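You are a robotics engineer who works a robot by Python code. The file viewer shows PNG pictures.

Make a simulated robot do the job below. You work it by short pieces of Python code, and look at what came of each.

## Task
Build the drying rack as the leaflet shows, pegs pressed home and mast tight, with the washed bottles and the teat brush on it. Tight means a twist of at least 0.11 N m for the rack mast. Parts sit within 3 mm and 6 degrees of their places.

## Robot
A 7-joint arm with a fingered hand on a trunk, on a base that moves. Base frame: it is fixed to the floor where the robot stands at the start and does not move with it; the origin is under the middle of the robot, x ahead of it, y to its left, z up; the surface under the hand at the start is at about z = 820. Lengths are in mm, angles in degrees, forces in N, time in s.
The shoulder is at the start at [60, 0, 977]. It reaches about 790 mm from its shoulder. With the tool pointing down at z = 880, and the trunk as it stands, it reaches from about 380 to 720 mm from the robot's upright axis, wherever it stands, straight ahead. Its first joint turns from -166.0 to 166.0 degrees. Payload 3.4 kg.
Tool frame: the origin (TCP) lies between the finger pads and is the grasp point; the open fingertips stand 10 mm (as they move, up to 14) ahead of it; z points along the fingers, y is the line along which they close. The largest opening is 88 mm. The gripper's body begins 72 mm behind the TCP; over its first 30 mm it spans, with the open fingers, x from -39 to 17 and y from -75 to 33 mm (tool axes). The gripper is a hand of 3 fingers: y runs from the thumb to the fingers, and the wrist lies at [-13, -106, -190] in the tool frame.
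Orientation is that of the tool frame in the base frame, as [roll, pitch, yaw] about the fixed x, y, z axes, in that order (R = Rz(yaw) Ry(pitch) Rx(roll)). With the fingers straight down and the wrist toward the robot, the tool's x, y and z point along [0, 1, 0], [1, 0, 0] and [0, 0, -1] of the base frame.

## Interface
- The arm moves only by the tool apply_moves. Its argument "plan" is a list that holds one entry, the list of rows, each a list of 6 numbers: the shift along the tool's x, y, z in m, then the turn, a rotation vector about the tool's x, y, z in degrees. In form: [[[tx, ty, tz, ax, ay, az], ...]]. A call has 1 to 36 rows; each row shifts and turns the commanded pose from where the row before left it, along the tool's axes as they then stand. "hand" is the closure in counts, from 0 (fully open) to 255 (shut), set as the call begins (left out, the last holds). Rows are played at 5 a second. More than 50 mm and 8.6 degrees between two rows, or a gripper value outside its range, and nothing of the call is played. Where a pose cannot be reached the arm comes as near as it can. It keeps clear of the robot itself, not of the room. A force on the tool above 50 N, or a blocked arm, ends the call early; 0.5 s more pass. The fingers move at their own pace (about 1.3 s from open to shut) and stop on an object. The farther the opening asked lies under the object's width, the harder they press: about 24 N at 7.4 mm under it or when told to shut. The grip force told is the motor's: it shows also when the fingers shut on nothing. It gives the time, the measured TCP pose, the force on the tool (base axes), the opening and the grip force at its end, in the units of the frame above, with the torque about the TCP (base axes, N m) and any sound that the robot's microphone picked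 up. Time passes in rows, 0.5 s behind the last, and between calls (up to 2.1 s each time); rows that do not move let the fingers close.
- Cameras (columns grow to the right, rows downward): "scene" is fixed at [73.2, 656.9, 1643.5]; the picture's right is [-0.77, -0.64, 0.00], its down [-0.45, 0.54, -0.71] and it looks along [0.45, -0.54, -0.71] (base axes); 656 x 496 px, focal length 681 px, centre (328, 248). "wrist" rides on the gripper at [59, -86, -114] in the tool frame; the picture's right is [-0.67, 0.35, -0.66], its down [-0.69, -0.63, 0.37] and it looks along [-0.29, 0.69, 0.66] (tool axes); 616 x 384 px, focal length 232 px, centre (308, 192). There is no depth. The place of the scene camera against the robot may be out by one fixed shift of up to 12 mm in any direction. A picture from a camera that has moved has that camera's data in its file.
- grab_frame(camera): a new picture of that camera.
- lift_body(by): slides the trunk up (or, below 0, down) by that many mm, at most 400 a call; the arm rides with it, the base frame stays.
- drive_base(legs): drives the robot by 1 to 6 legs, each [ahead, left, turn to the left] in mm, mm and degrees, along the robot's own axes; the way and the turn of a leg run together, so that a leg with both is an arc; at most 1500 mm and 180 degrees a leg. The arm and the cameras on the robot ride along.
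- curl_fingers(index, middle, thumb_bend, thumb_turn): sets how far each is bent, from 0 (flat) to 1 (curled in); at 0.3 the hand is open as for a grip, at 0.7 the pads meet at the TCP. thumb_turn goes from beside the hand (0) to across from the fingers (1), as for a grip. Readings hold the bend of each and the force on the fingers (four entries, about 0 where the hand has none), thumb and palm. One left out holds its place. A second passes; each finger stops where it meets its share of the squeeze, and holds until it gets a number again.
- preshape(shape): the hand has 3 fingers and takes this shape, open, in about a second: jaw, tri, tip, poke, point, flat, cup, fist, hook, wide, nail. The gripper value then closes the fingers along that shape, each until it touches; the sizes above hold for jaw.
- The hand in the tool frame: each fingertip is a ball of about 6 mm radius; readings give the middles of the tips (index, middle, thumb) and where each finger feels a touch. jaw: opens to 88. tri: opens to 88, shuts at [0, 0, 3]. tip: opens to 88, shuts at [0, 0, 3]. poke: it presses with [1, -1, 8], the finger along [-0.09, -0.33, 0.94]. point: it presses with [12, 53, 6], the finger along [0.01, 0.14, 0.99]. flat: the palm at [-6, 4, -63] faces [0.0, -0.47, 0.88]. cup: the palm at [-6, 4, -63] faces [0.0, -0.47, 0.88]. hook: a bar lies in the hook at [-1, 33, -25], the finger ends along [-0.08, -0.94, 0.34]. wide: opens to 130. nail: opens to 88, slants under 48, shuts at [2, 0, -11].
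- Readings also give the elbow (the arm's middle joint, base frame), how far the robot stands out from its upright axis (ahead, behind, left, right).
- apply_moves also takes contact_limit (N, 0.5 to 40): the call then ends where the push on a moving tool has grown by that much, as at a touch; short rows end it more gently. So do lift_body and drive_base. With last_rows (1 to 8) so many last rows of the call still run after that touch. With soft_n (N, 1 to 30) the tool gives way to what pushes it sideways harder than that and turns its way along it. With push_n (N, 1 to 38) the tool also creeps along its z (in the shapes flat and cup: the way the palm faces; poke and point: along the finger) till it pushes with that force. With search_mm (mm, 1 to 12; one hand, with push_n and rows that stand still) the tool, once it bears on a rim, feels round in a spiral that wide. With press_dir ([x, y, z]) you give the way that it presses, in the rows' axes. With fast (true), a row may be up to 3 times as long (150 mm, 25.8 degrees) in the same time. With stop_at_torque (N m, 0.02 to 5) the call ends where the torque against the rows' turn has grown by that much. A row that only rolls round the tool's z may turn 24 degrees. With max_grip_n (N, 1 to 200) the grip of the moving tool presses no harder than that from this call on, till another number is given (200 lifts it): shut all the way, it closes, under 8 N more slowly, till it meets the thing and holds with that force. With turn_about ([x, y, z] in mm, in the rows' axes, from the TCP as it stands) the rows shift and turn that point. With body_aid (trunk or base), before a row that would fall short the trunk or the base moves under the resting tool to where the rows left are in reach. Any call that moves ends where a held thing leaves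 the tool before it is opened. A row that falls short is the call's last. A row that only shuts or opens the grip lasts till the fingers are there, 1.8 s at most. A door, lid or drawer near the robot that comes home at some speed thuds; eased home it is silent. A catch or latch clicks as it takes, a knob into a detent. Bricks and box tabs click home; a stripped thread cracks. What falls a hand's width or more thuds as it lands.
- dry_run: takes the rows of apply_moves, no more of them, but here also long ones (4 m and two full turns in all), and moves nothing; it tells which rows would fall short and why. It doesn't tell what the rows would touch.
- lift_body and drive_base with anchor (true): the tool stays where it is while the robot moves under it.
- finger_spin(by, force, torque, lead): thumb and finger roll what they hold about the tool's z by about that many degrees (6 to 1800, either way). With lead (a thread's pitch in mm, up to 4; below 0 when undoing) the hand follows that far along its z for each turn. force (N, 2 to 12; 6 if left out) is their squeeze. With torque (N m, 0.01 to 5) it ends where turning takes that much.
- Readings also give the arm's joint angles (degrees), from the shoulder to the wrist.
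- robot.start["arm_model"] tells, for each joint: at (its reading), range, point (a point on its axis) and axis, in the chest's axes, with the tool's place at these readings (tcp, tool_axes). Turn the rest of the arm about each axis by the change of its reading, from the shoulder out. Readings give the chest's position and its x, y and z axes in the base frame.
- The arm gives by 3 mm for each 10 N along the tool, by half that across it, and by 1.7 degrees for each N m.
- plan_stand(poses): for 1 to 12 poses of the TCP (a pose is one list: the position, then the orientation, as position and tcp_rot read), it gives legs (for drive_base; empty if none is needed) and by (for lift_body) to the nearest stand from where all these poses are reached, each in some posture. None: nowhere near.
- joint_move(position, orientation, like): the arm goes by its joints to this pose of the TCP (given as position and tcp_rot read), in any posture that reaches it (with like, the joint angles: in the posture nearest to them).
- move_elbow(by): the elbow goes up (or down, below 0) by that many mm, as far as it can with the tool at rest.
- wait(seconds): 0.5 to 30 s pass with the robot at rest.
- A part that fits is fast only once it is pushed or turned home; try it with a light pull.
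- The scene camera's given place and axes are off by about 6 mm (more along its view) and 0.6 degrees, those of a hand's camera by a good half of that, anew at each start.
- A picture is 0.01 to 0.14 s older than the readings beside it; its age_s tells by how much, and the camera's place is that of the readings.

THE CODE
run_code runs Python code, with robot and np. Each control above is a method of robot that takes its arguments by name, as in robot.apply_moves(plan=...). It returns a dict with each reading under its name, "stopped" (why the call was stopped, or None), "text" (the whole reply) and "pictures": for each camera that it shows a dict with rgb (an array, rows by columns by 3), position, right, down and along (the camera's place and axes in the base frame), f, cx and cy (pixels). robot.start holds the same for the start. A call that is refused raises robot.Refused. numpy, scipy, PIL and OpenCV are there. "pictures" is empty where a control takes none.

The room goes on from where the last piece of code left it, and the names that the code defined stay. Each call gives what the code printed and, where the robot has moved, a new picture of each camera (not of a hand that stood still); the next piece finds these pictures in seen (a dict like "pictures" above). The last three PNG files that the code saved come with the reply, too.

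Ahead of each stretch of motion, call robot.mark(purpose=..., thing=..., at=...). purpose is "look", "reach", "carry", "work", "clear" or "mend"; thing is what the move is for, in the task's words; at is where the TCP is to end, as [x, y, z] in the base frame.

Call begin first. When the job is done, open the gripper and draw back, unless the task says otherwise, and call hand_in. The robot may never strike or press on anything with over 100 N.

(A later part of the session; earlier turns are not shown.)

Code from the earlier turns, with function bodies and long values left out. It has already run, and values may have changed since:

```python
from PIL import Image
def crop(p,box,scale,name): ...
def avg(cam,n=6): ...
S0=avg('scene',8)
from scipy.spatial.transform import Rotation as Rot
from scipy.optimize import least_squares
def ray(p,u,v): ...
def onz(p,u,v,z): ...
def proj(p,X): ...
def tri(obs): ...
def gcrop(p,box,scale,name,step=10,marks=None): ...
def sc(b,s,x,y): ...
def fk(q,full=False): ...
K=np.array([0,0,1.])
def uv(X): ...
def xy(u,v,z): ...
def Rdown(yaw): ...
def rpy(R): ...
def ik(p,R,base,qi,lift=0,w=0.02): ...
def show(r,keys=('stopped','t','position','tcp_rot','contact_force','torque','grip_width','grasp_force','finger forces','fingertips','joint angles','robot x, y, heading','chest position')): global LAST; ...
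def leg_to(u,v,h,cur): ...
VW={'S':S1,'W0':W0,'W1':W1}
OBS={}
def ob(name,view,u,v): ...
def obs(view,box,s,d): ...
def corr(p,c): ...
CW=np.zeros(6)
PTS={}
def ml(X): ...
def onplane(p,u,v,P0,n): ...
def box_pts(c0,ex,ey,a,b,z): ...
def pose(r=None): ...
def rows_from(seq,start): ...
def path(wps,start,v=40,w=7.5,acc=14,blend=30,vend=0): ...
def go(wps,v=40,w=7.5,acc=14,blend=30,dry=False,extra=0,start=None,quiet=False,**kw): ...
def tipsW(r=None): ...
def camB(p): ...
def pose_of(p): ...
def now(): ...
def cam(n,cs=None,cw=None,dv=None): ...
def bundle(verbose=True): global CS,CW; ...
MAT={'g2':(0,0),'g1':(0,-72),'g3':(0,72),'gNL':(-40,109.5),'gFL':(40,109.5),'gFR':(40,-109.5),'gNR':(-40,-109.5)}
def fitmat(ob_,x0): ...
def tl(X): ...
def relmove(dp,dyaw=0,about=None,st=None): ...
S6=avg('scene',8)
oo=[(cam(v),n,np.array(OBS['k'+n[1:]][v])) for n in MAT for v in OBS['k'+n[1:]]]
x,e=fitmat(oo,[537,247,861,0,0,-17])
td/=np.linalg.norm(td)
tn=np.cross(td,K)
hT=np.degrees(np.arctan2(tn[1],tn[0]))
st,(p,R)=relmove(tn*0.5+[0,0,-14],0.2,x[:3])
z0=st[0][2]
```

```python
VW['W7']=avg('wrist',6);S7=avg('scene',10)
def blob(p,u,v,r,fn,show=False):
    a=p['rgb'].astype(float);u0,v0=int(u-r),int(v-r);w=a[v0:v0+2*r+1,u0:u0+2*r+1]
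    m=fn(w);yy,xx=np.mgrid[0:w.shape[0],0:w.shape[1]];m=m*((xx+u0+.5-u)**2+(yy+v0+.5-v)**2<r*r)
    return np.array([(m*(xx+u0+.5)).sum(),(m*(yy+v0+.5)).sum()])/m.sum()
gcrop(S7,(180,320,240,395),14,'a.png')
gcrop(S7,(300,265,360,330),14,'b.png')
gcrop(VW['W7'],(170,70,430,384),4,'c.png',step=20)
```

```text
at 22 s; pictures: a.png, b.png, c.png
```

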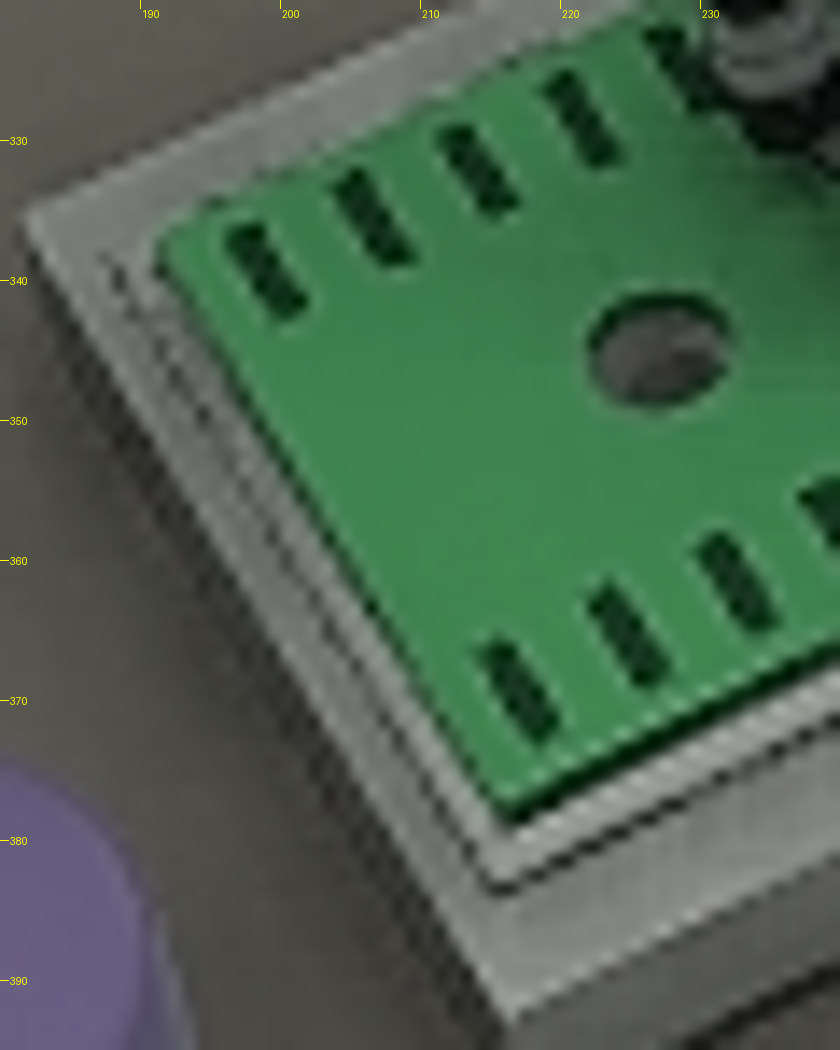

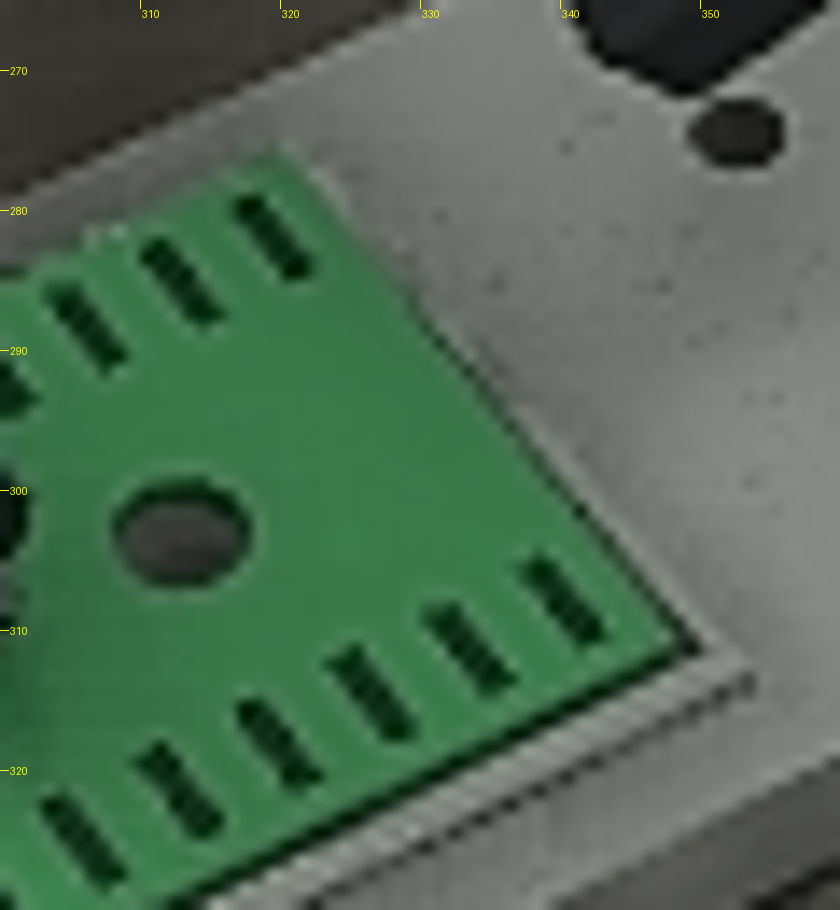

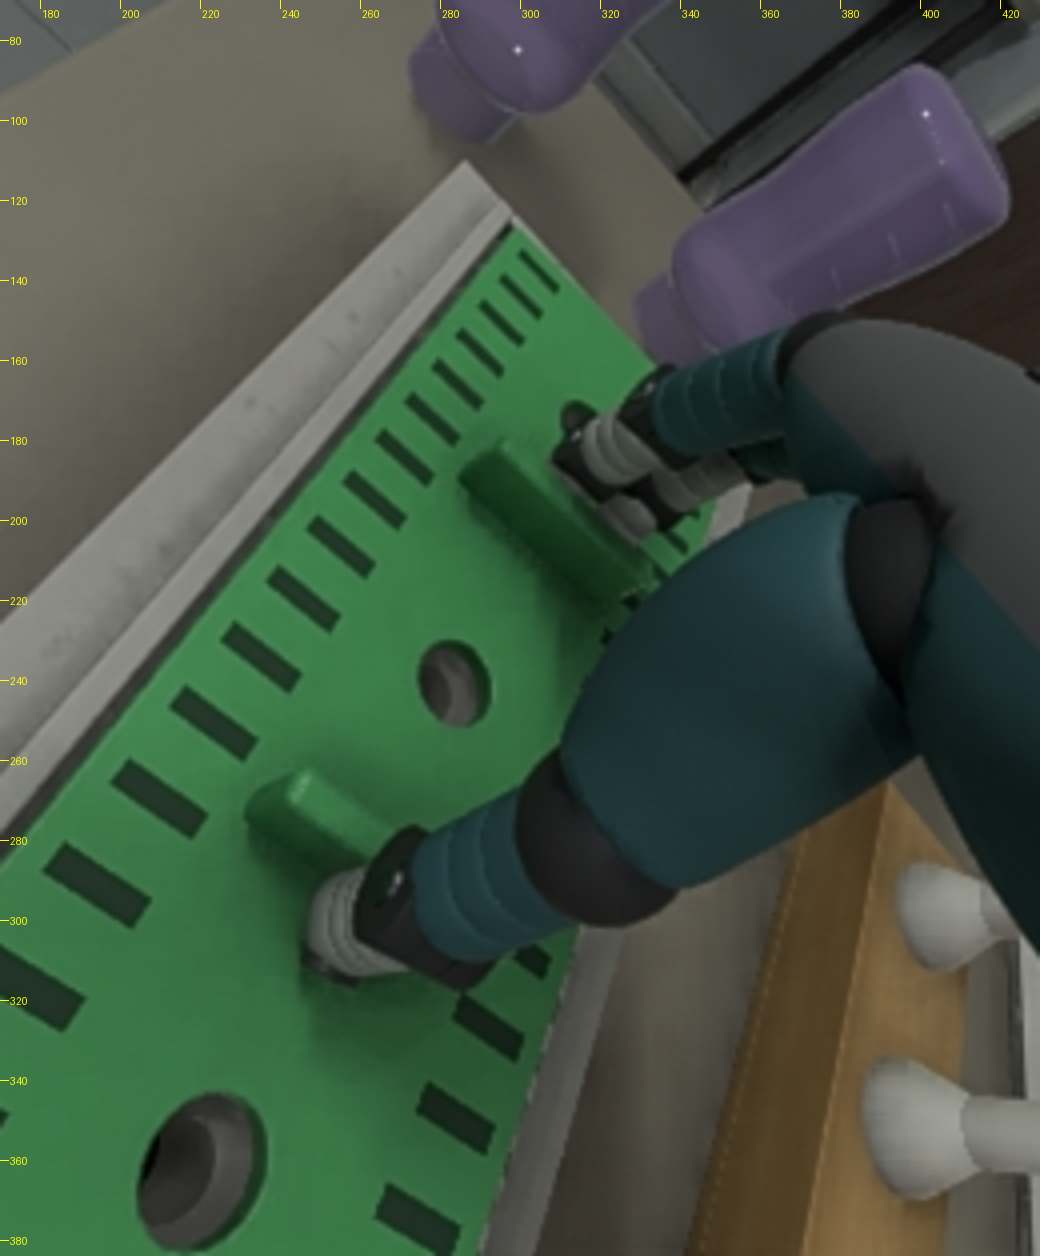

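```python
obs('W7',(170,70),4,dict(tNL=(466,159),j2=(455,683),j1=(202,1172),jNL=(516,226),rNLi=(513,214)))
obs('S',(180,320),14,dict(j3=(660,350),jNL=(505,802),jFL=(155,240)))
obs('S',(300,265),14,dict(j1=(182,533),jFR=(276,146),jNR=(680,640)))
obs('S',(170,250),6,dict(j2=(606,442)))
bundle(['h1','h2','h3','j1','j2','jNL','tNL','rNLi'])
oo=[(cam(v),n,np.array(OBS['j'+n[1:]][v])) for n in MAT for v in OBS['j'+n[1:]]]
x,e=fitmat(oo,[537,247,861,0,0,-17]);print(x,e);print(tl(x[:3]),tl(PTS['rNLi']),tl(PTS['jNL']))
```

```text
CS [ 0.46  3.52 -4.29 -0.38 -0.21  0.36] CW [ 1.76 -0.92 -0.25 -0.45  0.23  0.1 ] sd [3.57 3.4  3.67 0.16 0.17 0.13 1.34 1.23 0.98 0.12 0.12 0.12]
h1 [558.  304.2 843.9] sd [1.6 1.6 1.6] {'S': (0.0, 0.0), 'W4': (0.1, 0.0)}
h2 [535.8 235.5 843.9] sd [1.5 1.5 1.5] {'S': (0.1, 0.1), 'W4': (0.2, 0.1)}
h3 [513.4 167.2 843.9] sd [1.4 1.4 1.6] {'S': (0.0, 0.1), 'W4': (0.1, 0.1)}
tNL [517.3 366.7 843.9] sd [1.4 1.6 1.6] {'S': (-0.1, -0.1), 'W4': (-0.4, 0.1), 'W5': (-0.2, -0.2), 'W6': (0.0, 0.0), 'W7': (0.0, 0.1)}
rNLi [530.4 355.6 847.4] sd [1.5 1.7 1.8] {'W5': (-0.0, 0.1), 'S': (-0.8, -0.8), 'W7': (-0.7, -0.2)}
j2 [537.1 236.1 850. ] sd [1.6 1.2 2.1] {'W7': (0.0, 0.0), 'S': (0.1, 0.1)}
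j1 [514.5 166.9 850.2] sd [1.9 1.2 3.4] {'W7': (0.1, 0.0), 'S': (0.2, 0.1)}
jNL [532.5 352.1 848.2] sd [1.5 1.6 1.7] {'W7': (0.2, 0.0), 'S': (0.2, 0.3)}
[536.6 235.6 850.4  -0.1  -2.9 -18. ] [-0.2  0.3  0.5 -0.2  0.5 -0.4  0.1  0.   0.4  0.   0.2  0.   0.3  0.3  0.7 -0.4  0.4  0.4 -0.3  0. ]
[0.8 0.4 6.6] [-42.2 112.6   3.5] [-39.1 109.9   4.3]
at 22 s; pictures: none, as the robot has not moved
```

```python
st=now();z0=st[0][2];p=st[0]-tn*1.4-td*0.3
seq=[(p-[0,0,dz],st[1]) for dz in (0,0,1.5,3,4.5,6)]
r=robot.apply_moves(plan=[rows_from(seq,st)],contact_limit=4);show(r)
print(now()[0][2]-z0)
gcrop(avg('scene',6),(170,250,370,400),6,'a.png')
```

```text
t: 23.6 | position: [537.6, 237.4, 859.8] | tcp_rot: [179.8, -0.1, 161.4] | contact_force: [-0.7, -0.2, 2.2] | torque: [0.18, -0.05, -0.04] | grip_width: 72.4 | grasp_force: 14.8 | finger forces: [10.9, 5.9, 0.0, 0.1, 16.4, 0.0] | fingertips: [[4.4, 40.9, 3.2], [-9.5, 43.0, 3.4], [0.0, -43.7, 1.9]] | touch: [[5.3, 37.3, 1.0], [-8.5, 39.0, 3.0], [-0.2, -40.3, -4.2]] | joint angles: [18.6, 24.9, 12.7, 100.6, 36.6, 62.5, -112.0] | joints allow a turn about the tool's z of: [60.0, -120.0] | robot x, y, heading: [74.4, 300.6, -14.2] | chest position: [74.9, 301.8, 977.3] | stopped in row 6: the force on the tool changed by as much as was asked; the commanded pose now lies on the row's line, as far along as the tool got
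-2.8426243480871562
at 24 s; pictures: scene, wrist, a.png
```

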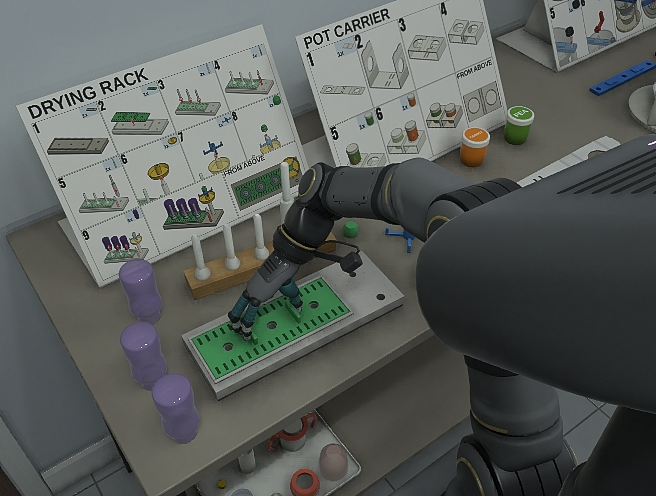

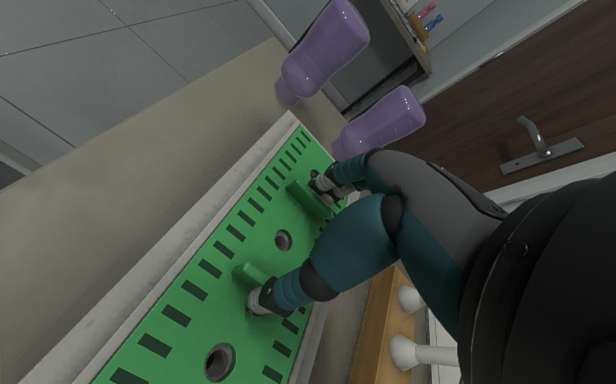

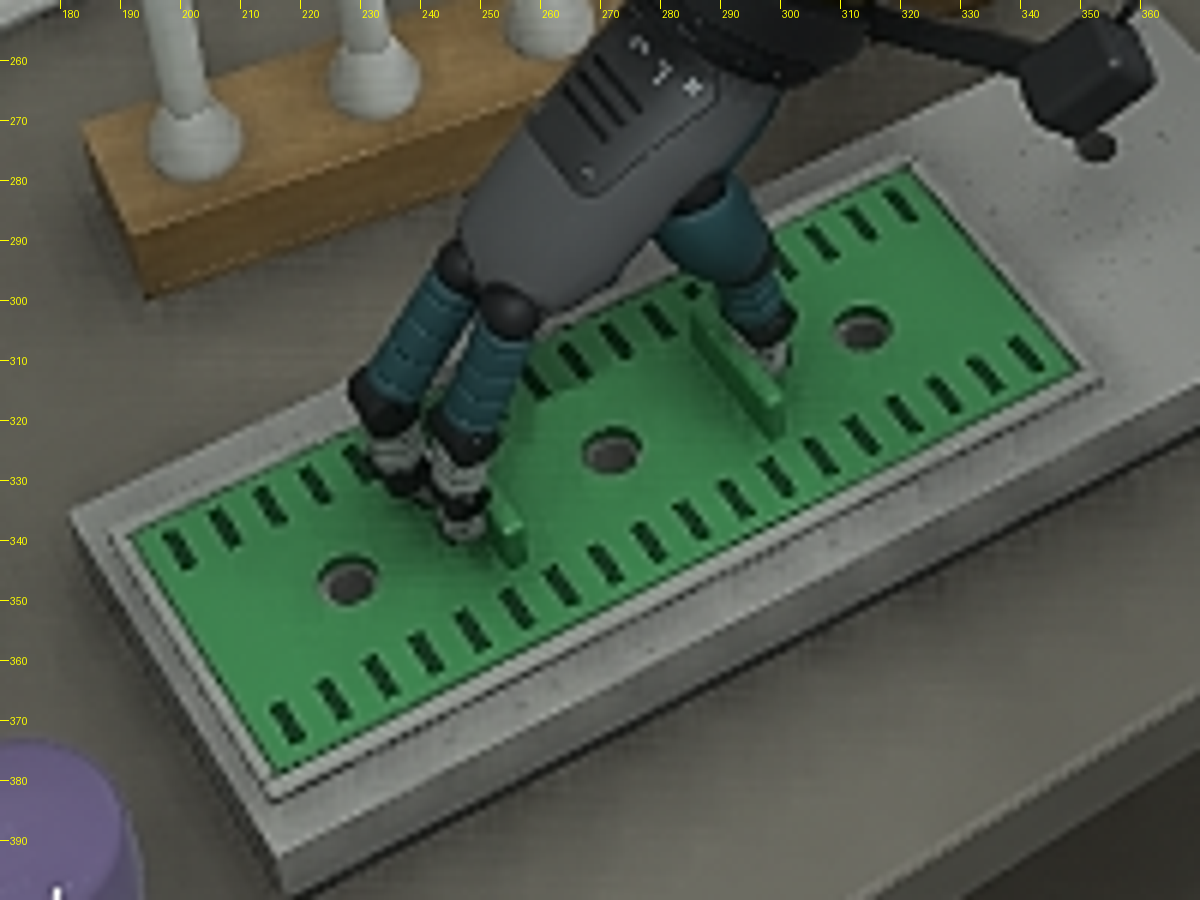

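```python
from scipy.ndimage import map_coordinates,gaussian_filter
VW['W8']=avg('wrist',4)
def sil(c,x,y,r,z,tilt=(0,0),z0=0):
    C=np.array([x+tilt[0]*(z-z0),y+tilt[1]*(z-z0),z]);a=np.array([tilt[0],tilt[1],1.]);a/=np.linalg.norm(a)
    d=np.array(c['position'])-C;d=d-a*(d@a);D=np.linalg.norm(d);d/=D;n=np.cross(a,d);k=r/D
    return [C+r*(k*d+s*np.sqrt(1-k*k)*n) for s in (1,-1)]
def edge(img,p0,n,rad=2.5):
    t=np.arange(-rad-1,rad+1.01,0.25);P=p0[None]+t[:,None]*n[None]
    v=np.stack([map_coordinates(img[...,k],[P[:,1]-.5,P[:,0]-.5],order=1,mode='nearest') for k in range(3)],1)
    g=np.linalg.norm(v[8:]-v[:-8],axis=1);tt=t[4:-4];i=np.argmax(g*np.exp(-tt**2/(2*(rad*1.2)**2)))
    w=np.clip(g-0.6*g[i],0,None)*(np.abs(tt-tt[i])<1.3)
    return (w*tt).sum()/max(w.sum(),1e-6),g[i]
def fitcyl(items,x,y,r,tilt=False,z0=0,rad=2.5,it=3,gmin=10,t0=(0,0),name=None,fixr=False):
    """items: (cam, zlo, zhi[, dr])"""
    X=np.array([x,y,r,*t0],float)
    for k in range(it):
        E=[]
        for itx in items:
            c,zl,zh=itx[:3];dr=itx[3] if len(itx)>3 else 0
            img=c['rgb'].astype(float)
            for z in np.linspace(zl,zh,max(4,int((zh-zl)/2))):
                a=proj(c,sil(c,X[0],X[1],X[2]+dr,z,X[3:],z0));b=proj(c,sil(c,X[0],X[1],X[2]+dr,z+1,X[3:],z0))
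                for s in (0,1):
                    if not(3<a[s][0]<img.shape[1]-3 and 3<a[s][1]<img.shape[0]-3): continue
                    t=b[s]-a[s];t/=np.linalg.norm(t);n=np.array([-t[1],t[0]])
                    o,g=edge(img,a[s],n,rad if k==0 else min(rad,1.5))
                    if g>gmin:E.append((c,z,s,a[s]+o*n,n,dr))
        def f(v):
            tl_=v[3:] if tilt else t0
            return np.r_[[(proj(c,sil(c,v[0],v[1],(r if fixr else v[2])+dr,z,tl_,z0)[s])-p)@n for c,z,s,p,n,dr in E],(v[:3]-[x,y,r])*0.01,(v[3:]-t0)*(0.5 if tilt else 100)]
        s=least_squares(f,X,loss='soft_l1',f_scale=0.3);X=s.x
    with np.printoptions(precision=2): print(name or '',X[:3],'tilt',np.degrees(X[3:]),'n',len(E),'rms %.2f'%np.sqrt(np.mean(s.fun[:len(E)]**2)))
    return X
def outline(c,x,y,prof,tilt=(0,0),z0=0):
    return [q for z,r in prof for q in proj(c,sil(c,x,y,r,z,tilt,z0))]
def withimg(c,p): q=dict(c);q['rgb']=p['rgb'];return q
sc0=withimg(cam('S'),S0);w5,w6,w7,w4,w0=[cam(n) for n in ('W5','W6','W7','W4','W0')]
P1=fitcyl([(sc0,872,915),(w5,872,915)],691,230,6,name='p1')
P2=fitcyl([(sc0,872,915),(w5,872,915),(w6,870,895),(w7,870,895)],668.6,185.3,6,name='p2')
P3=fitcyl([(sc0,872,915)],647.5,140,6,name='p3')
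MA=fitcyl([(sc0,960,1000),(w4,960,1000)],627.3,94.3,6,name='mast rod')
MB=fitcyl([(sc0,860,935),(w0,850,870)],627.3,94.3,11,name='mast body')
BR=fitcyl([(sc0,852,880),(w4,852,880),(w0,852,880)],607,49,6,name='brush')
mk=[]
for P in (P1,P2,P3): mk+=outline(sc0,P[0],P[1],[(z,P[2]) for z in (870,900,920,930,935)]+[(845,13),(850,13),(860,10)])
mk+=outline(sc0,MA[0],MA[1],[(z,MA[2]) for z in (950,1000,1015)]+[(z,MB[2]) for z in (845,900,940,950)])
mk+=outline(sc0,BR[0],BR[1],[(z,BR[2]) for z in (845,885,890,900,930)])
gcrop(sc0,(180,155,340,300),8,'a.png',marks=mk)
mk=[]
for P in (P1,P2): mk+=outline(w5,P[0],P[1],[(z,P[2]) for z in (870,900,920,930,935)]+[(845,13),(850,13),(860,10)])
gcrop(w5,(290,295,390,384),10,'b.png',marks=mk)
```

```text
p1 [690.84 230.     5.94] tilt [0. 0.] n 84 rms 0.34
p2 [669.63 184.64   5.94] tilt [0. 0.] n 132 rms 0.31
p3 [647.59 140.09   5.6 ] tilt [0. 0.] n 42 rms 0.09
mast rod [627.43  94.04   6.18] tilt [0. 0.] n 80 rms 0.34
mast body [628.03  93.6   10.96] tilt [0. 0.] n 94 rms 0.33
brush [607.39  48.53   5.85] tilt [0. 0.] n 84 rms 0.27
at 24 s; pictures: a.png, b.png
```

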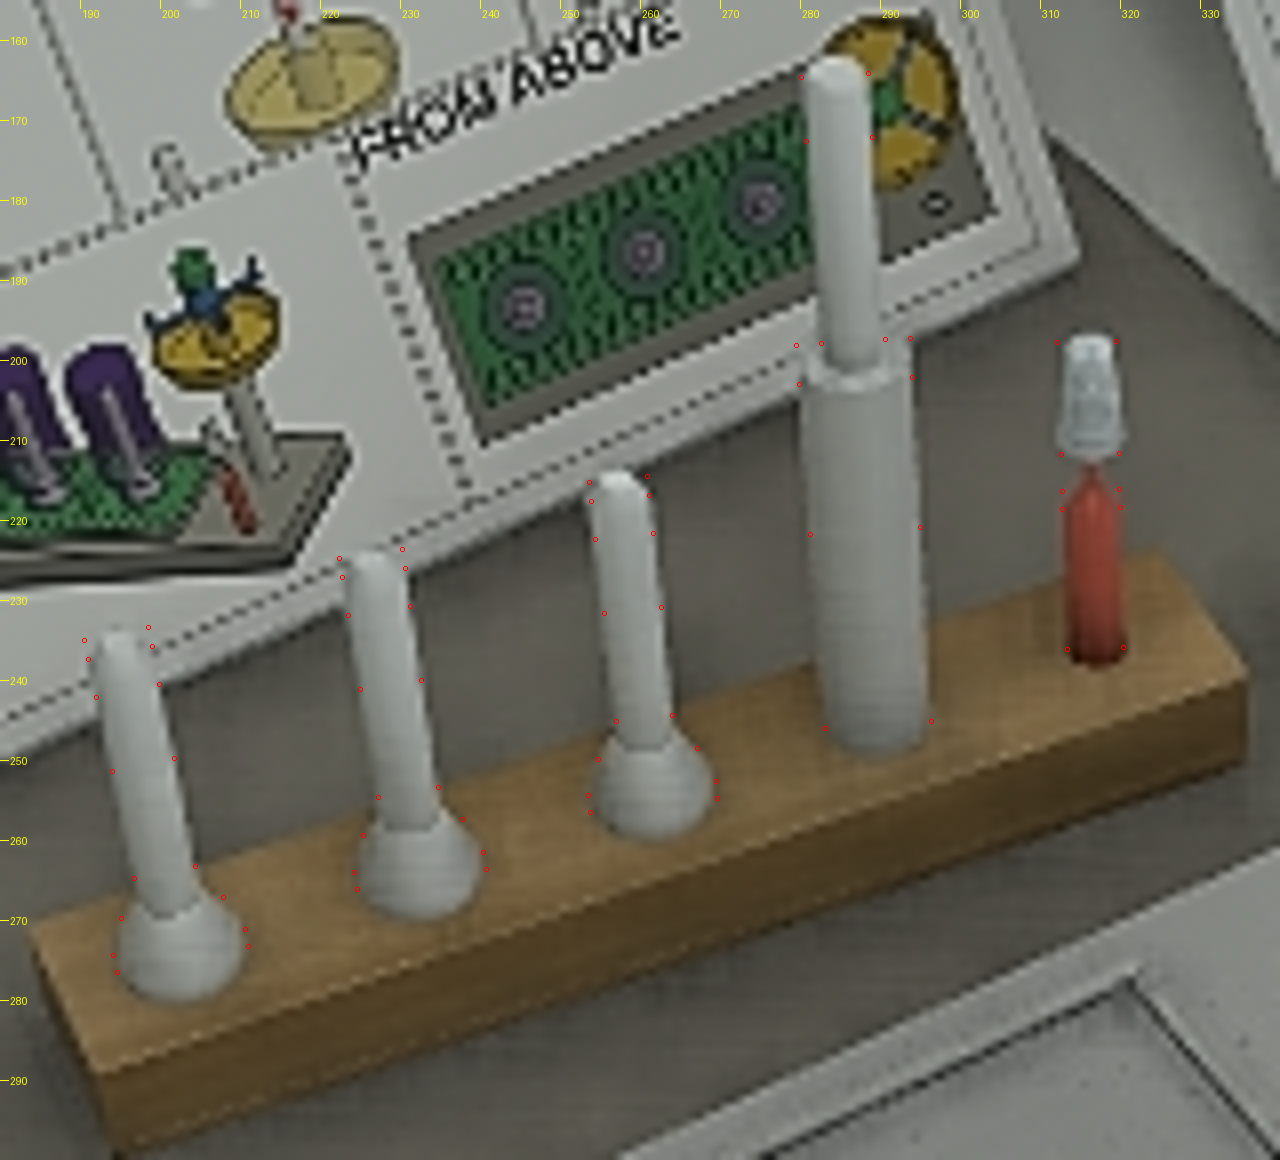

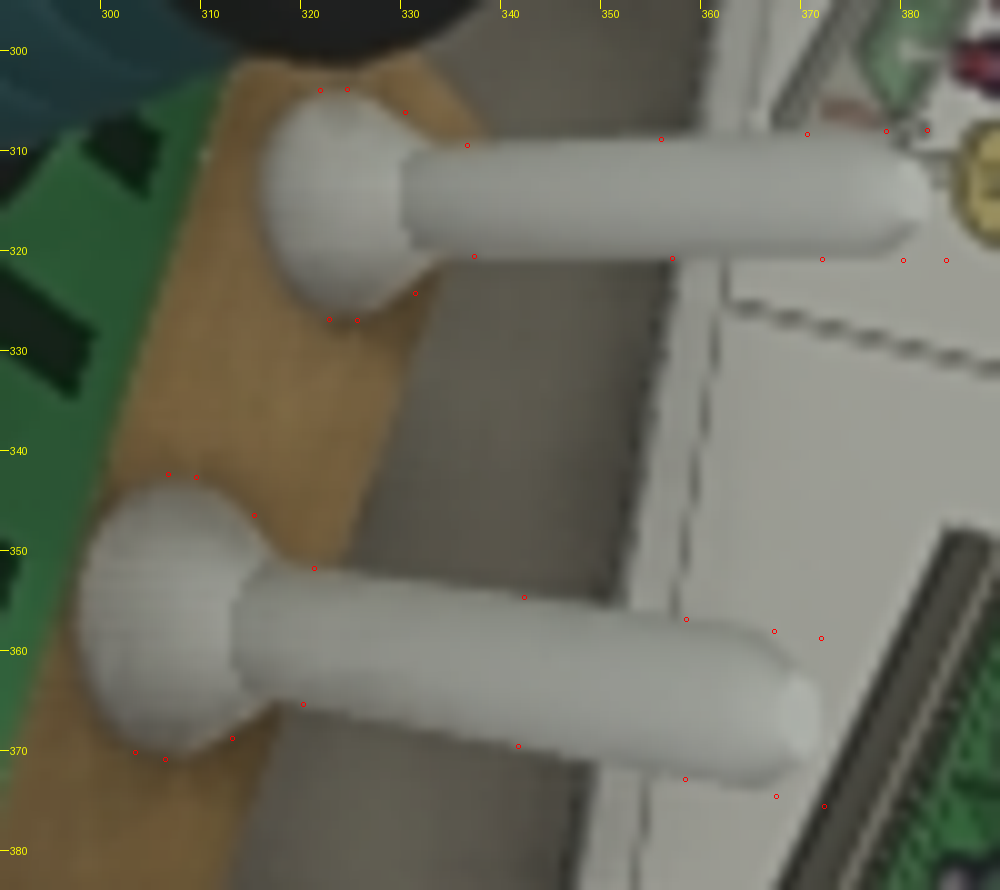

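```python
robot.mark(purpose='clear',thing='green drip mat',at=[538,237,900])
st=now();p,R=st
seq=[(p,R)]+path([(p+[0,0,40],R)],st,v=25,acc=9,vend=20)
r=robot.apply_moves(plan=[rows_from(seq,st)],hand=0,max_grip_n=200);show(r)
Rp=Rdown(-20)
def tcp_for(obj,R,off=(-2,1)): return np.array([obj[0],obj[1],0])-R[:,0]*off[0]-R[:,1]*off[1]
g=tcp_for(P1,Rp)
robot.mark(purpose='reach',thing='first peg',at=[float(g[0]),float(g[1]),905])
st=now()
r=go([(st[0]+[35,0,55],Rdown(55)),(g+[0,0,975],Rp),(g+[0,0,950],Rp)],start=st,hand=115,blend=20)
```

```text
t: 26.1 | position: [535.1, 237.8, 900.5] | tcp_rot: [-179.9, -0.1, 161.5] | contact_force: [-0.3, -1.0, -0.1] | torque: [-0.01, 0.0, -0.01] | grip_width: 87.8 | grasp_force: 0.1 | finger forces: [0.0, 0.1, 0.1, 0.1, 0.1, 0.1] | fingertips: [[4.4, 50.4, 2.1], [-9.0, 50.2, 2.9], [0.3, -49.5, 1.6]] | joint angles: [18.5, 20.8, 12.7, 98.3, 35.5, 67.5, -107.9] | joints allow a turn about the tool's z of: [70.0, -110.0] | robot x, y, heading: [74.4, 300.6, -14.2] | chest position: [74.9, 301.9, 977.3]
t: 29.8 | position: [692.5, 232.3, 947.5] | tcp_rot: [-179.9, 0.0, 70.3] | contact_force: [-0.5, -0.9, 0.4] | torque: [0.03, -0.01, 0.0] | grip_width: 47.5 | grasp_force: 0.1 | finger forces: [0.0, 0.0, 0.0, 0.0, 0.0, 0.1] | fingertips: [[4.3, 30.0, 4.3], [-9.0, 29.7, 2.1], [-0.8, -31.3, 2.8]] | joint angles: [-20.1, 27.7, -13.9, 79.1, -4.3, 38.4, 17.8] | joints allow a turn about the tool's z of: [70.0, -80.0] | robot x, y, heading: [74.4, 300.6, -14.2] | chest position: [75.1, 302.1, 977.3]
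   rows 16 err [ 1.9  0.1 -2.5]
at 30 s; pictures: scene, wrist
```

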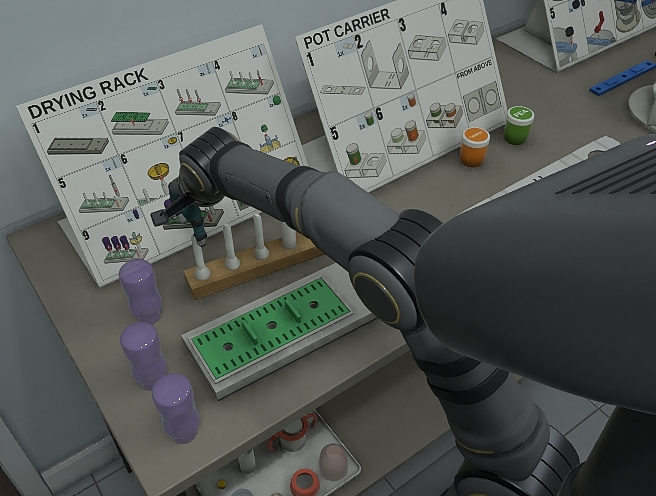

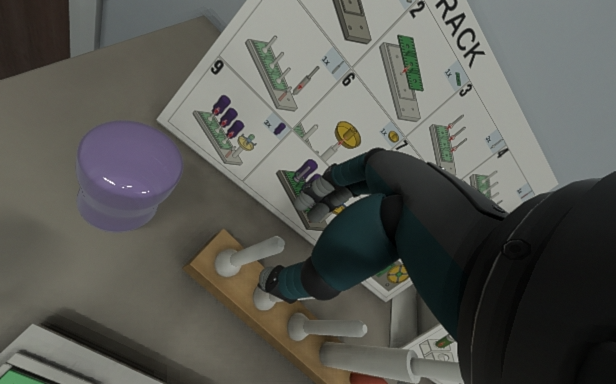

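```python
VW['W9']=avg('wrist',8);w9=cam('W9');S9=avg('scene',6)
im=Image.fromarray(VW['W9']['rgb']).crop((150,0,560,300)).resize((1640,1200),Image.LANCZOS).rotate(50,expand=False,resample=Image.BICUBIC);im.save('a.png')
mk=[]
for P in (P1,P2,P3): mk+=outline(w9,P[0],P[1],[(z,P[2]) for z in (870,900,925)]+[(846,12.5)])
mk+=outline(w9,MA[0],MA[1],[(z,MA[2]) for z in (950,1000,1015)]+[(z,MB[2]) for z in (845,900,940)])
gcrop(w9,(180,210,470,384),5,'b.png',marks=mk+list(proj(w9,tipsW())))
gcrop(S9,(180,270,370,400),6,'c.png',marks=proj(cam('S'),[PTS[h]+[0,0,3] for h in ('h1','h2','h3')]))
```

```text
at 30 s; pictures: a.png, b.png, c.png
```

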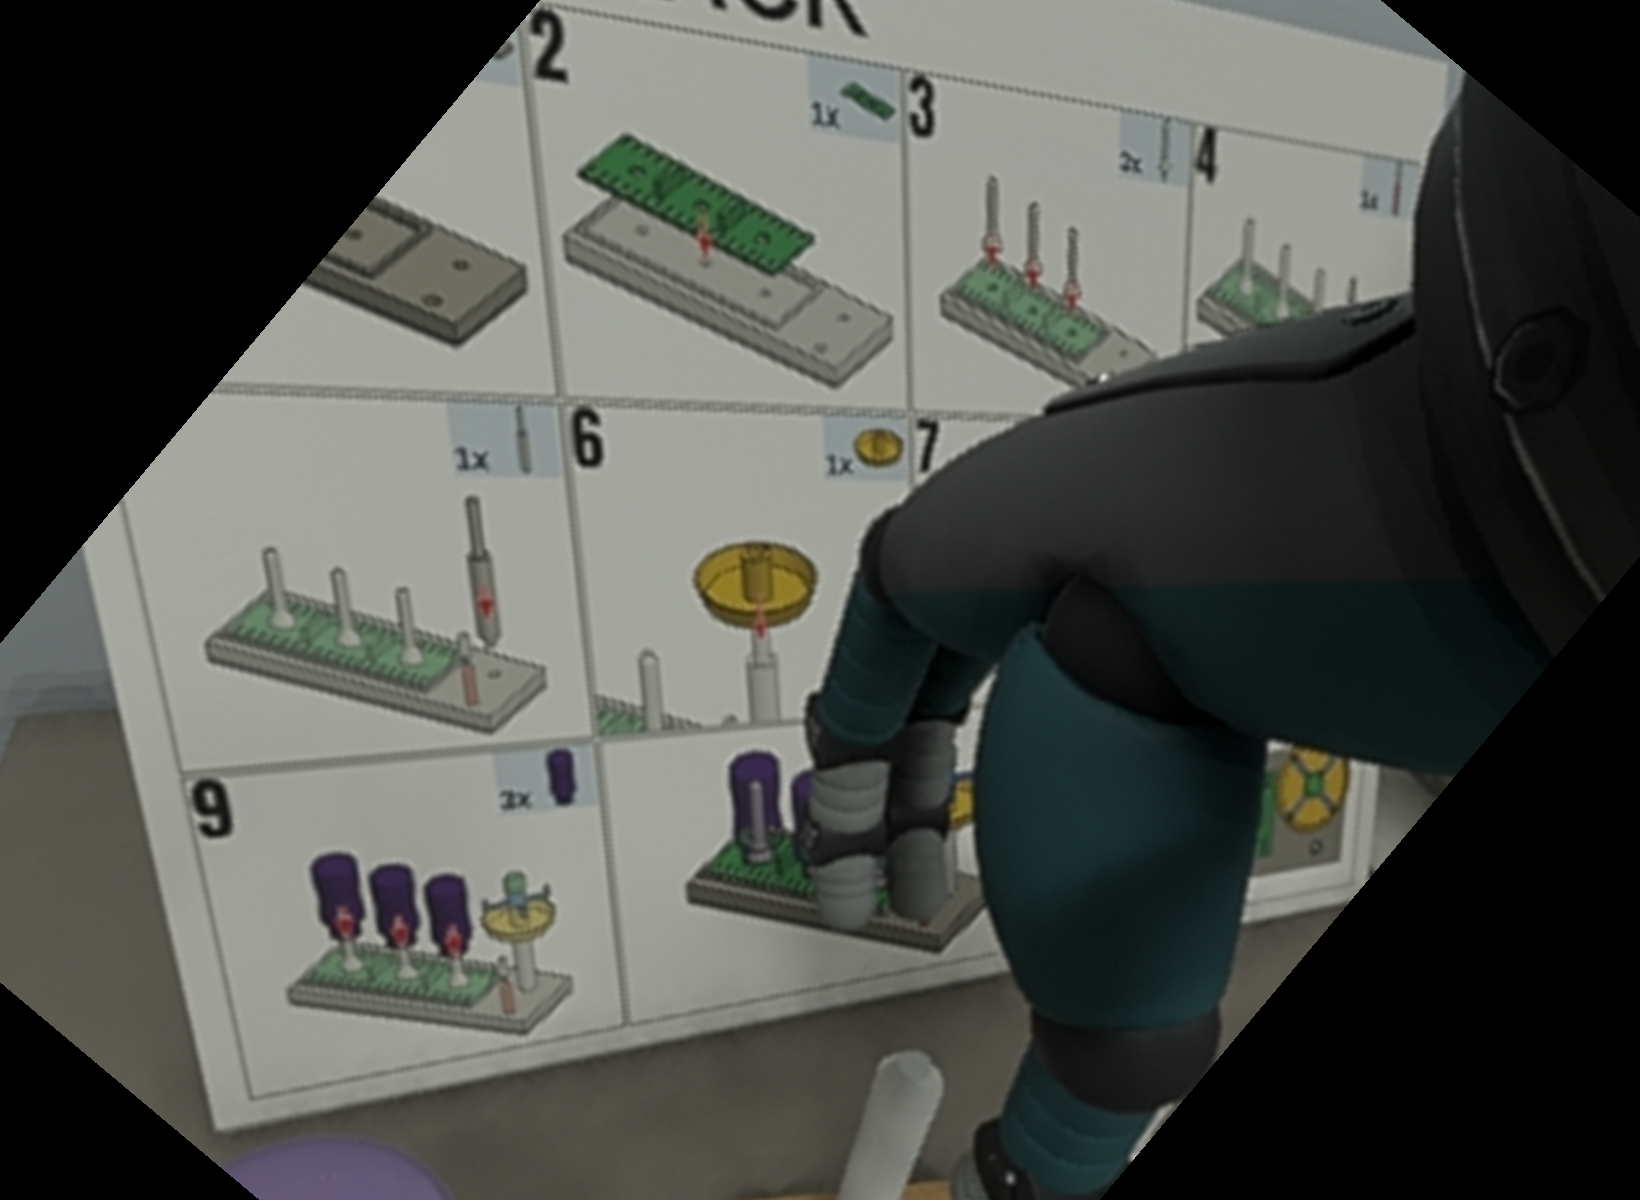

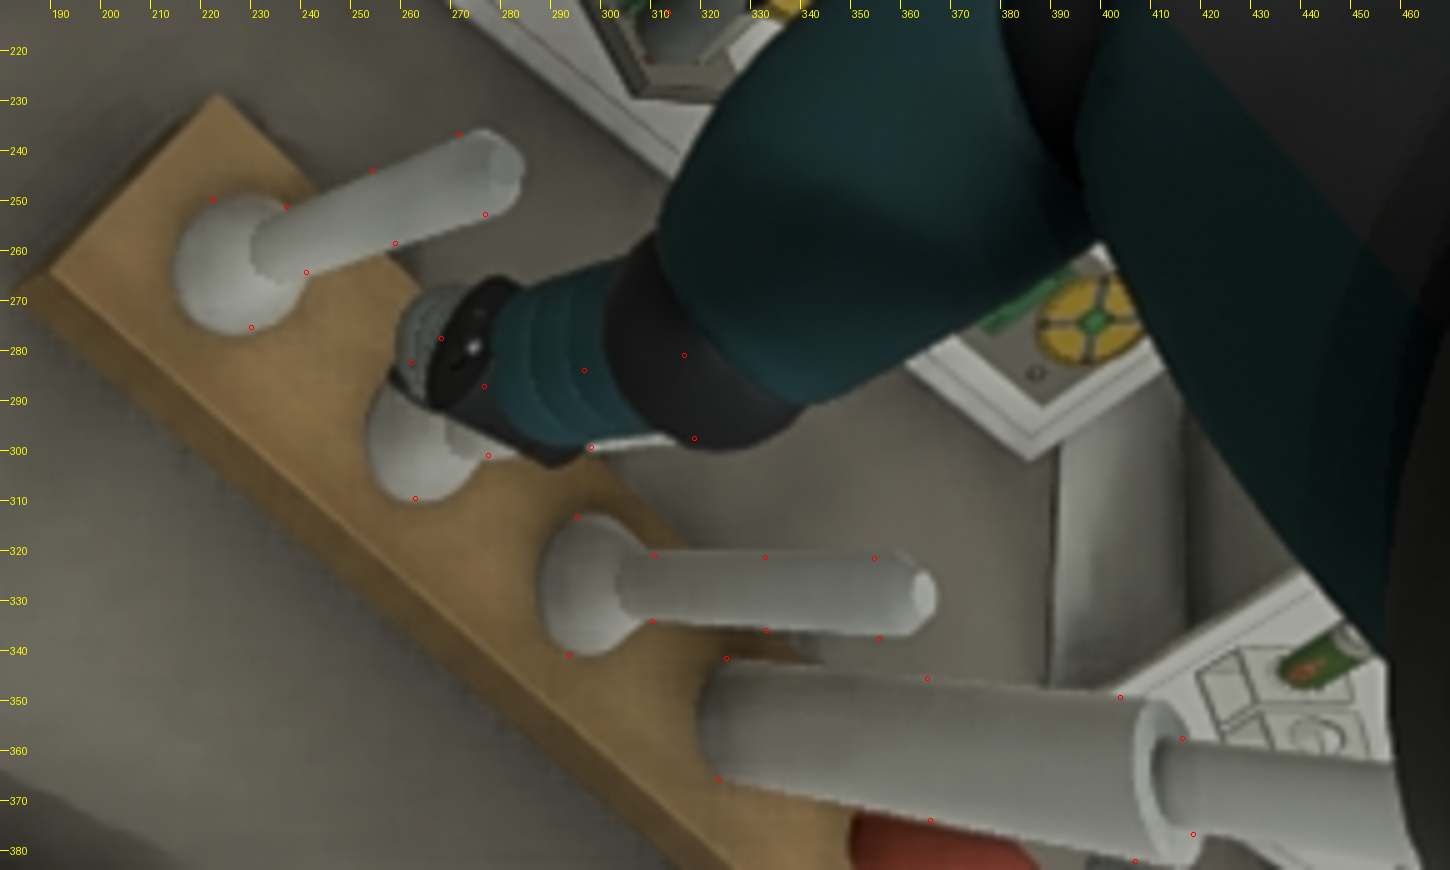

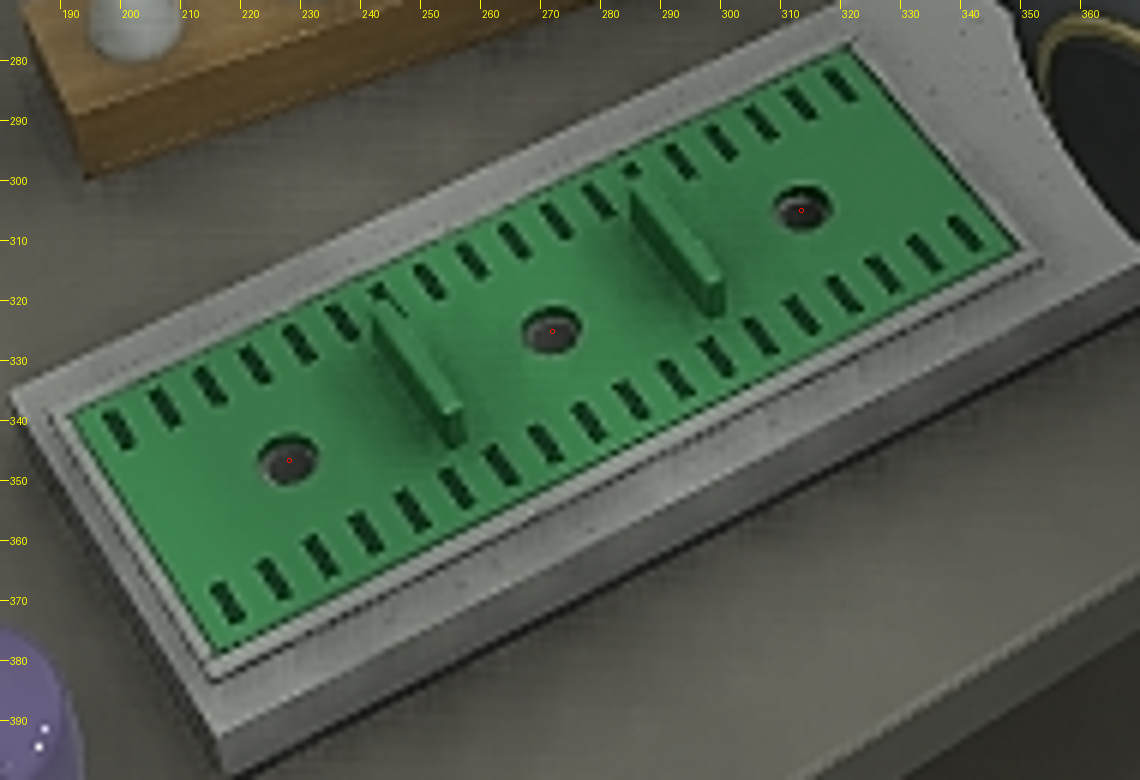

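```python
P1=fitcyl([(sc0,872,915),(w5,872,915),(w9,872,920)],*P1[:3],name='p1')
P3=fitcyl([(sc0,872,915),(w9,872,920)],*P3[:3],name='p3')
MB=fitcyl([(sc0,860,935),(w0,850,870),(w9,850,930)],*MB[:3],name='mast body')
g=tcp_for(P1,Rp);st=now();print(st[0])
r=go([(g+[0,0,925],Rp),(g+[0,0,905],Rp)],start=st,v=20,acc=6,blend=8,hand=160)
print(now()[0]-g)
```

```text
p1 [690.15 229.96   6.  ] tilt [0. 0.] n 132 rms 0.34
p3 [648.31 139.5    6.06] tilt [0. 0.] n 85 rms 0.25
mast body [627.39  93.87  11.03] tilt [0. 0.] n 173 rms 0.55
[692.3 231.4 948.6]
t: 31.2 | position: [689.7, 232.7, 905.1] | tcp_rot: [179.7, 0.2, 69.9] | contact_force: [0.1, 0.2, -0.1] | torque: [0.0, 0.0, -0.01] | grip_width: 31.2 | grasp_force: 0.0 | finger forces: [0.0, 0.0, 0.0, 0.0, 0.0, 0.1] | fingertips: [[5.5, 21.2, 2.6], [-8.4, 21.9, 4.6], [-0.2, -22.5, 3.4]] | joint angles: [-21.6, 29.5, -15.0, 84.8, -5.7, 30.8, 20.7] | joints allow a turn about the tool's z of: [70.0, -90.0] | robot x, y, heading: [74.4, 300.6, -14.2] | chest position: [75.2, 302.1, 977.3]
   rows 5 err [-0.2  0.5  0.1]
[  0.    0.6 905.9]
at 31 s; pictures: scene, wrist
```

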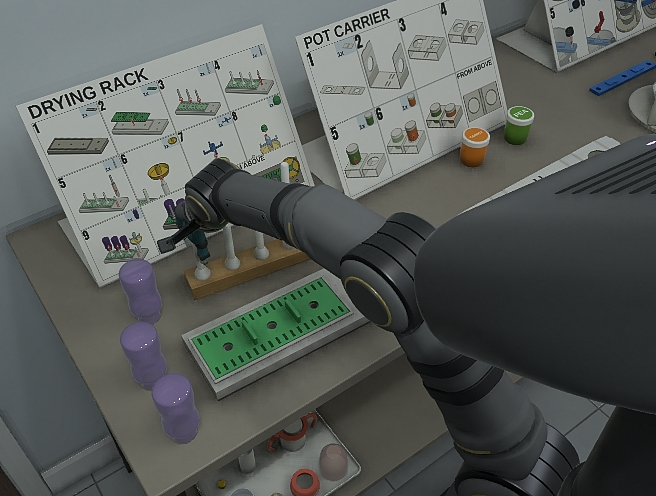

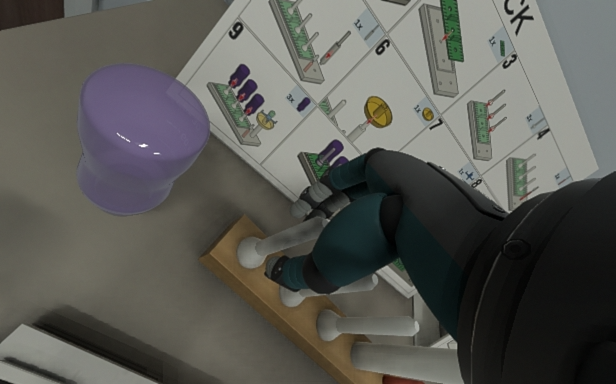

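```python
VW['W10']=avg('wrist',4)
r=robot.apply_moves(plan=[[[0.]*6]],hand=255);show(r)
wa=corr(avg('wrist',4),CW)
gcrop(wa,(200,170,380,310),7,'a.png',marks=outline(wa,P1[0],P1[1],[(z,6) for z in (870,880,890,900,925)]+[(846,12.5)]))
```

```text
t: 32.8 | position: [689.6, 232.7, 905.2] | tcp_rot: [179.7, 0.2, 69.9] | contact_force: [0.2, -0.3, 0.6] | mean force: [-0.11, 0.03, 0.23] | torque: [-0.01, -0.01, 0.0] | grip_width: 4.9 | grasp_force: 16.9 | finger forces: [18.6, 11.8, 0.0, 0.0, 21.1, 0.0] | fingertips: [[2.5, 10.0, 3.6], [-9.6, 5.0, 2.5], [2.6, -6.8, 2.2]] | touch: [[2.0, 7.4, 2.2], [-5.3, 3.3, 5.5], [1.0, -4.2, 2.0]] | joint angles: [-21.6, 29.5, -15.0, 84.8, -5.8, 30.8, 20.7] | joints allow a turn about the tool's z of: [70.0, -90.0] | robot x, y, heading: [74.4, 300.6, -14.2] | chest position: [75.2, 302.1, 977.3]
at 33 s; pictures: scene, wrist, a.png
```

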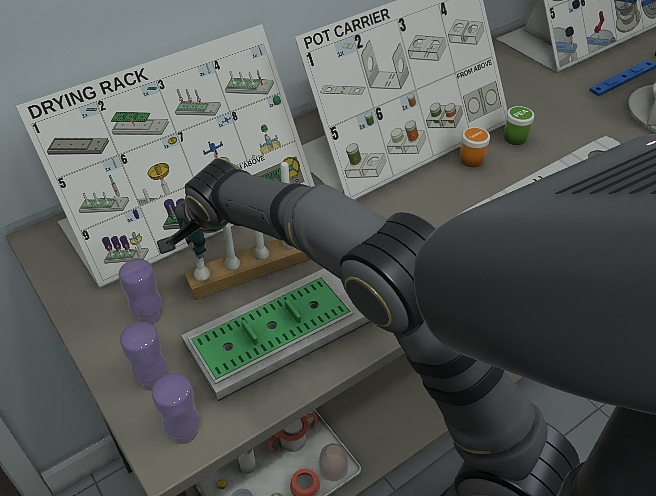

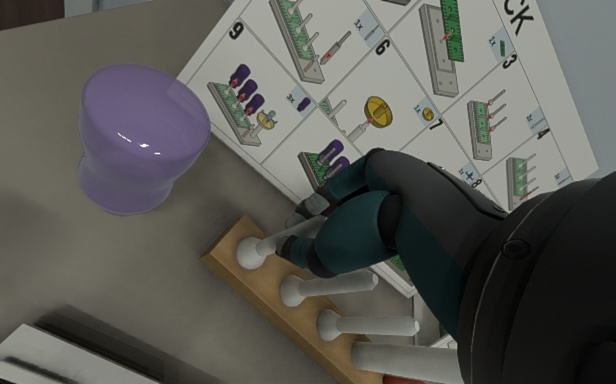

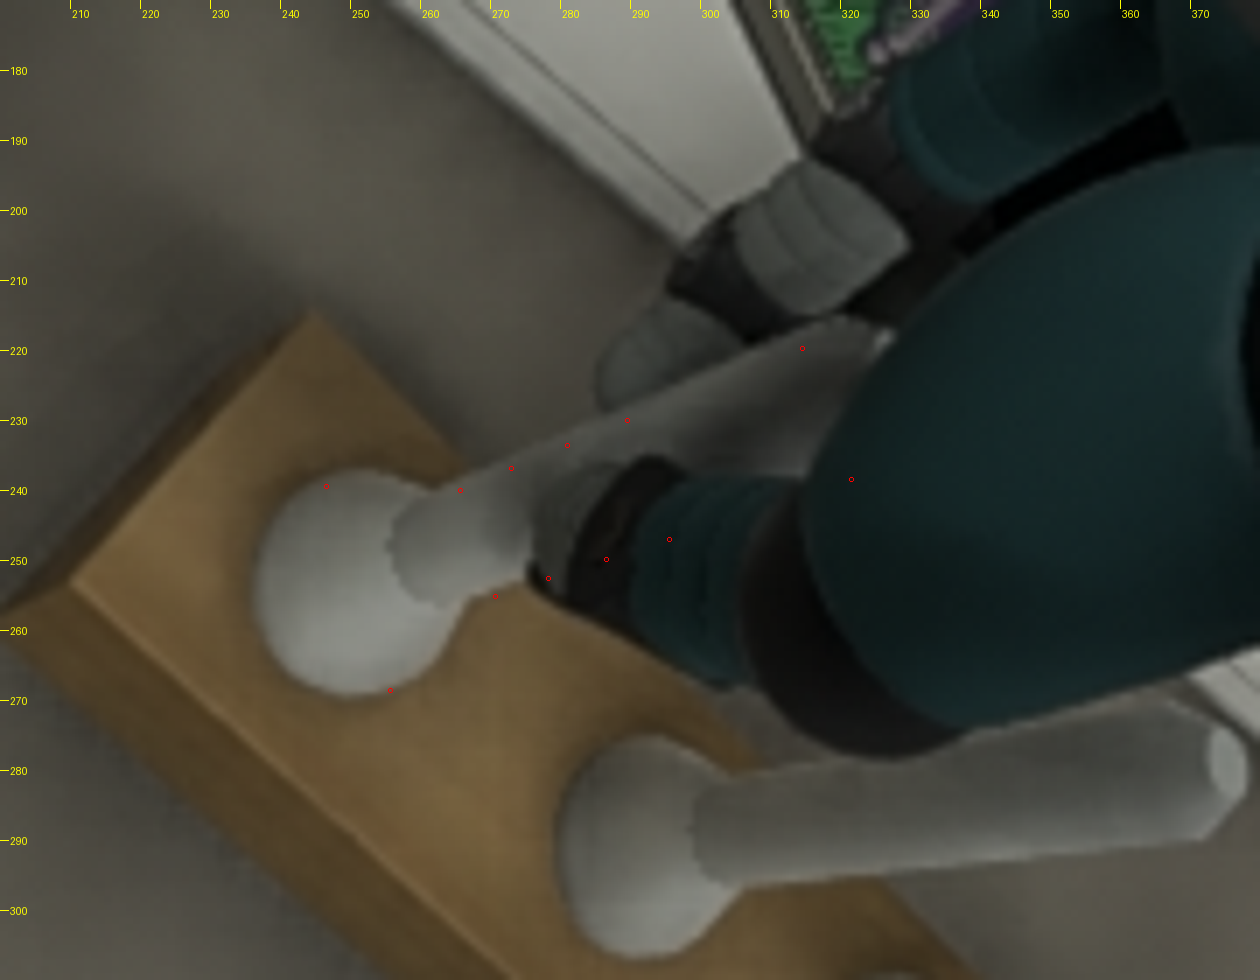

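```python
st=now();p,R=st;offp=R.T@(np.r_[P1[:2],p[2]]-p);print(offp)
h=PTS['h1'];g=tcp_for(h,Rp,(-0.5,1))
robot.mark(purpose='carry',thing='first peg',at=[float(g[0]),float(g[1]),907])
r=go([(p+[0,0,55],Rp),(g+[0,0,958],Rp),(g+[0,0,942],Rp)],start=st,v=32,acc=7,blend=14)
VW['W11']=avg('wrist',6);S11=avg('scene',8)
gcrop(VW['W11'],(170,180,340,330),7,'a.png',marks=proj(cam('W11'),[h,h+[0,0,3]]))
gcrop(S11,(180,260,290,380),9,'b.png')
```

```text
[-2.5  1.2  0. ]
t: 35.6 | position: [557.1, 304.1, 942.5] | tcp_rot: [-179.9, 0.1, 69.8] | contact_force: [-0.3, -0.1, 0.7] | torque: [-0.02, -0.03, 0.0] | grip_width: 4.7 | grasp_force: 17.1 | finger forces: [15.3, 12.1, 0.1, 0.0, 15.3, 0.0] | fingertips: [[4.9, 9.5, 2.8], [-9.3, 5.4, 3.1], [-1.5, -8.0, 1.7]] | touch: [[2.0, 7.0, 2.6], [-6.9, 4.2, 4.1], [-0.9, -3.7, 1.7]] | joint angles: [-36.9, -1.1, -15.5, 116.9, -29.9, 34.2, 47.8] | joints allow a turn about the tool's z of: [130.0, -10.0] | robot x, y, heading: [74.4, 300.6, -14.2] | chest position: [74.8, 302.1, 977.3]
   rows 11 err [-0.1 -1.   0.5]
at 36 s; pictures: scene, wrist, a.png, b.png
```

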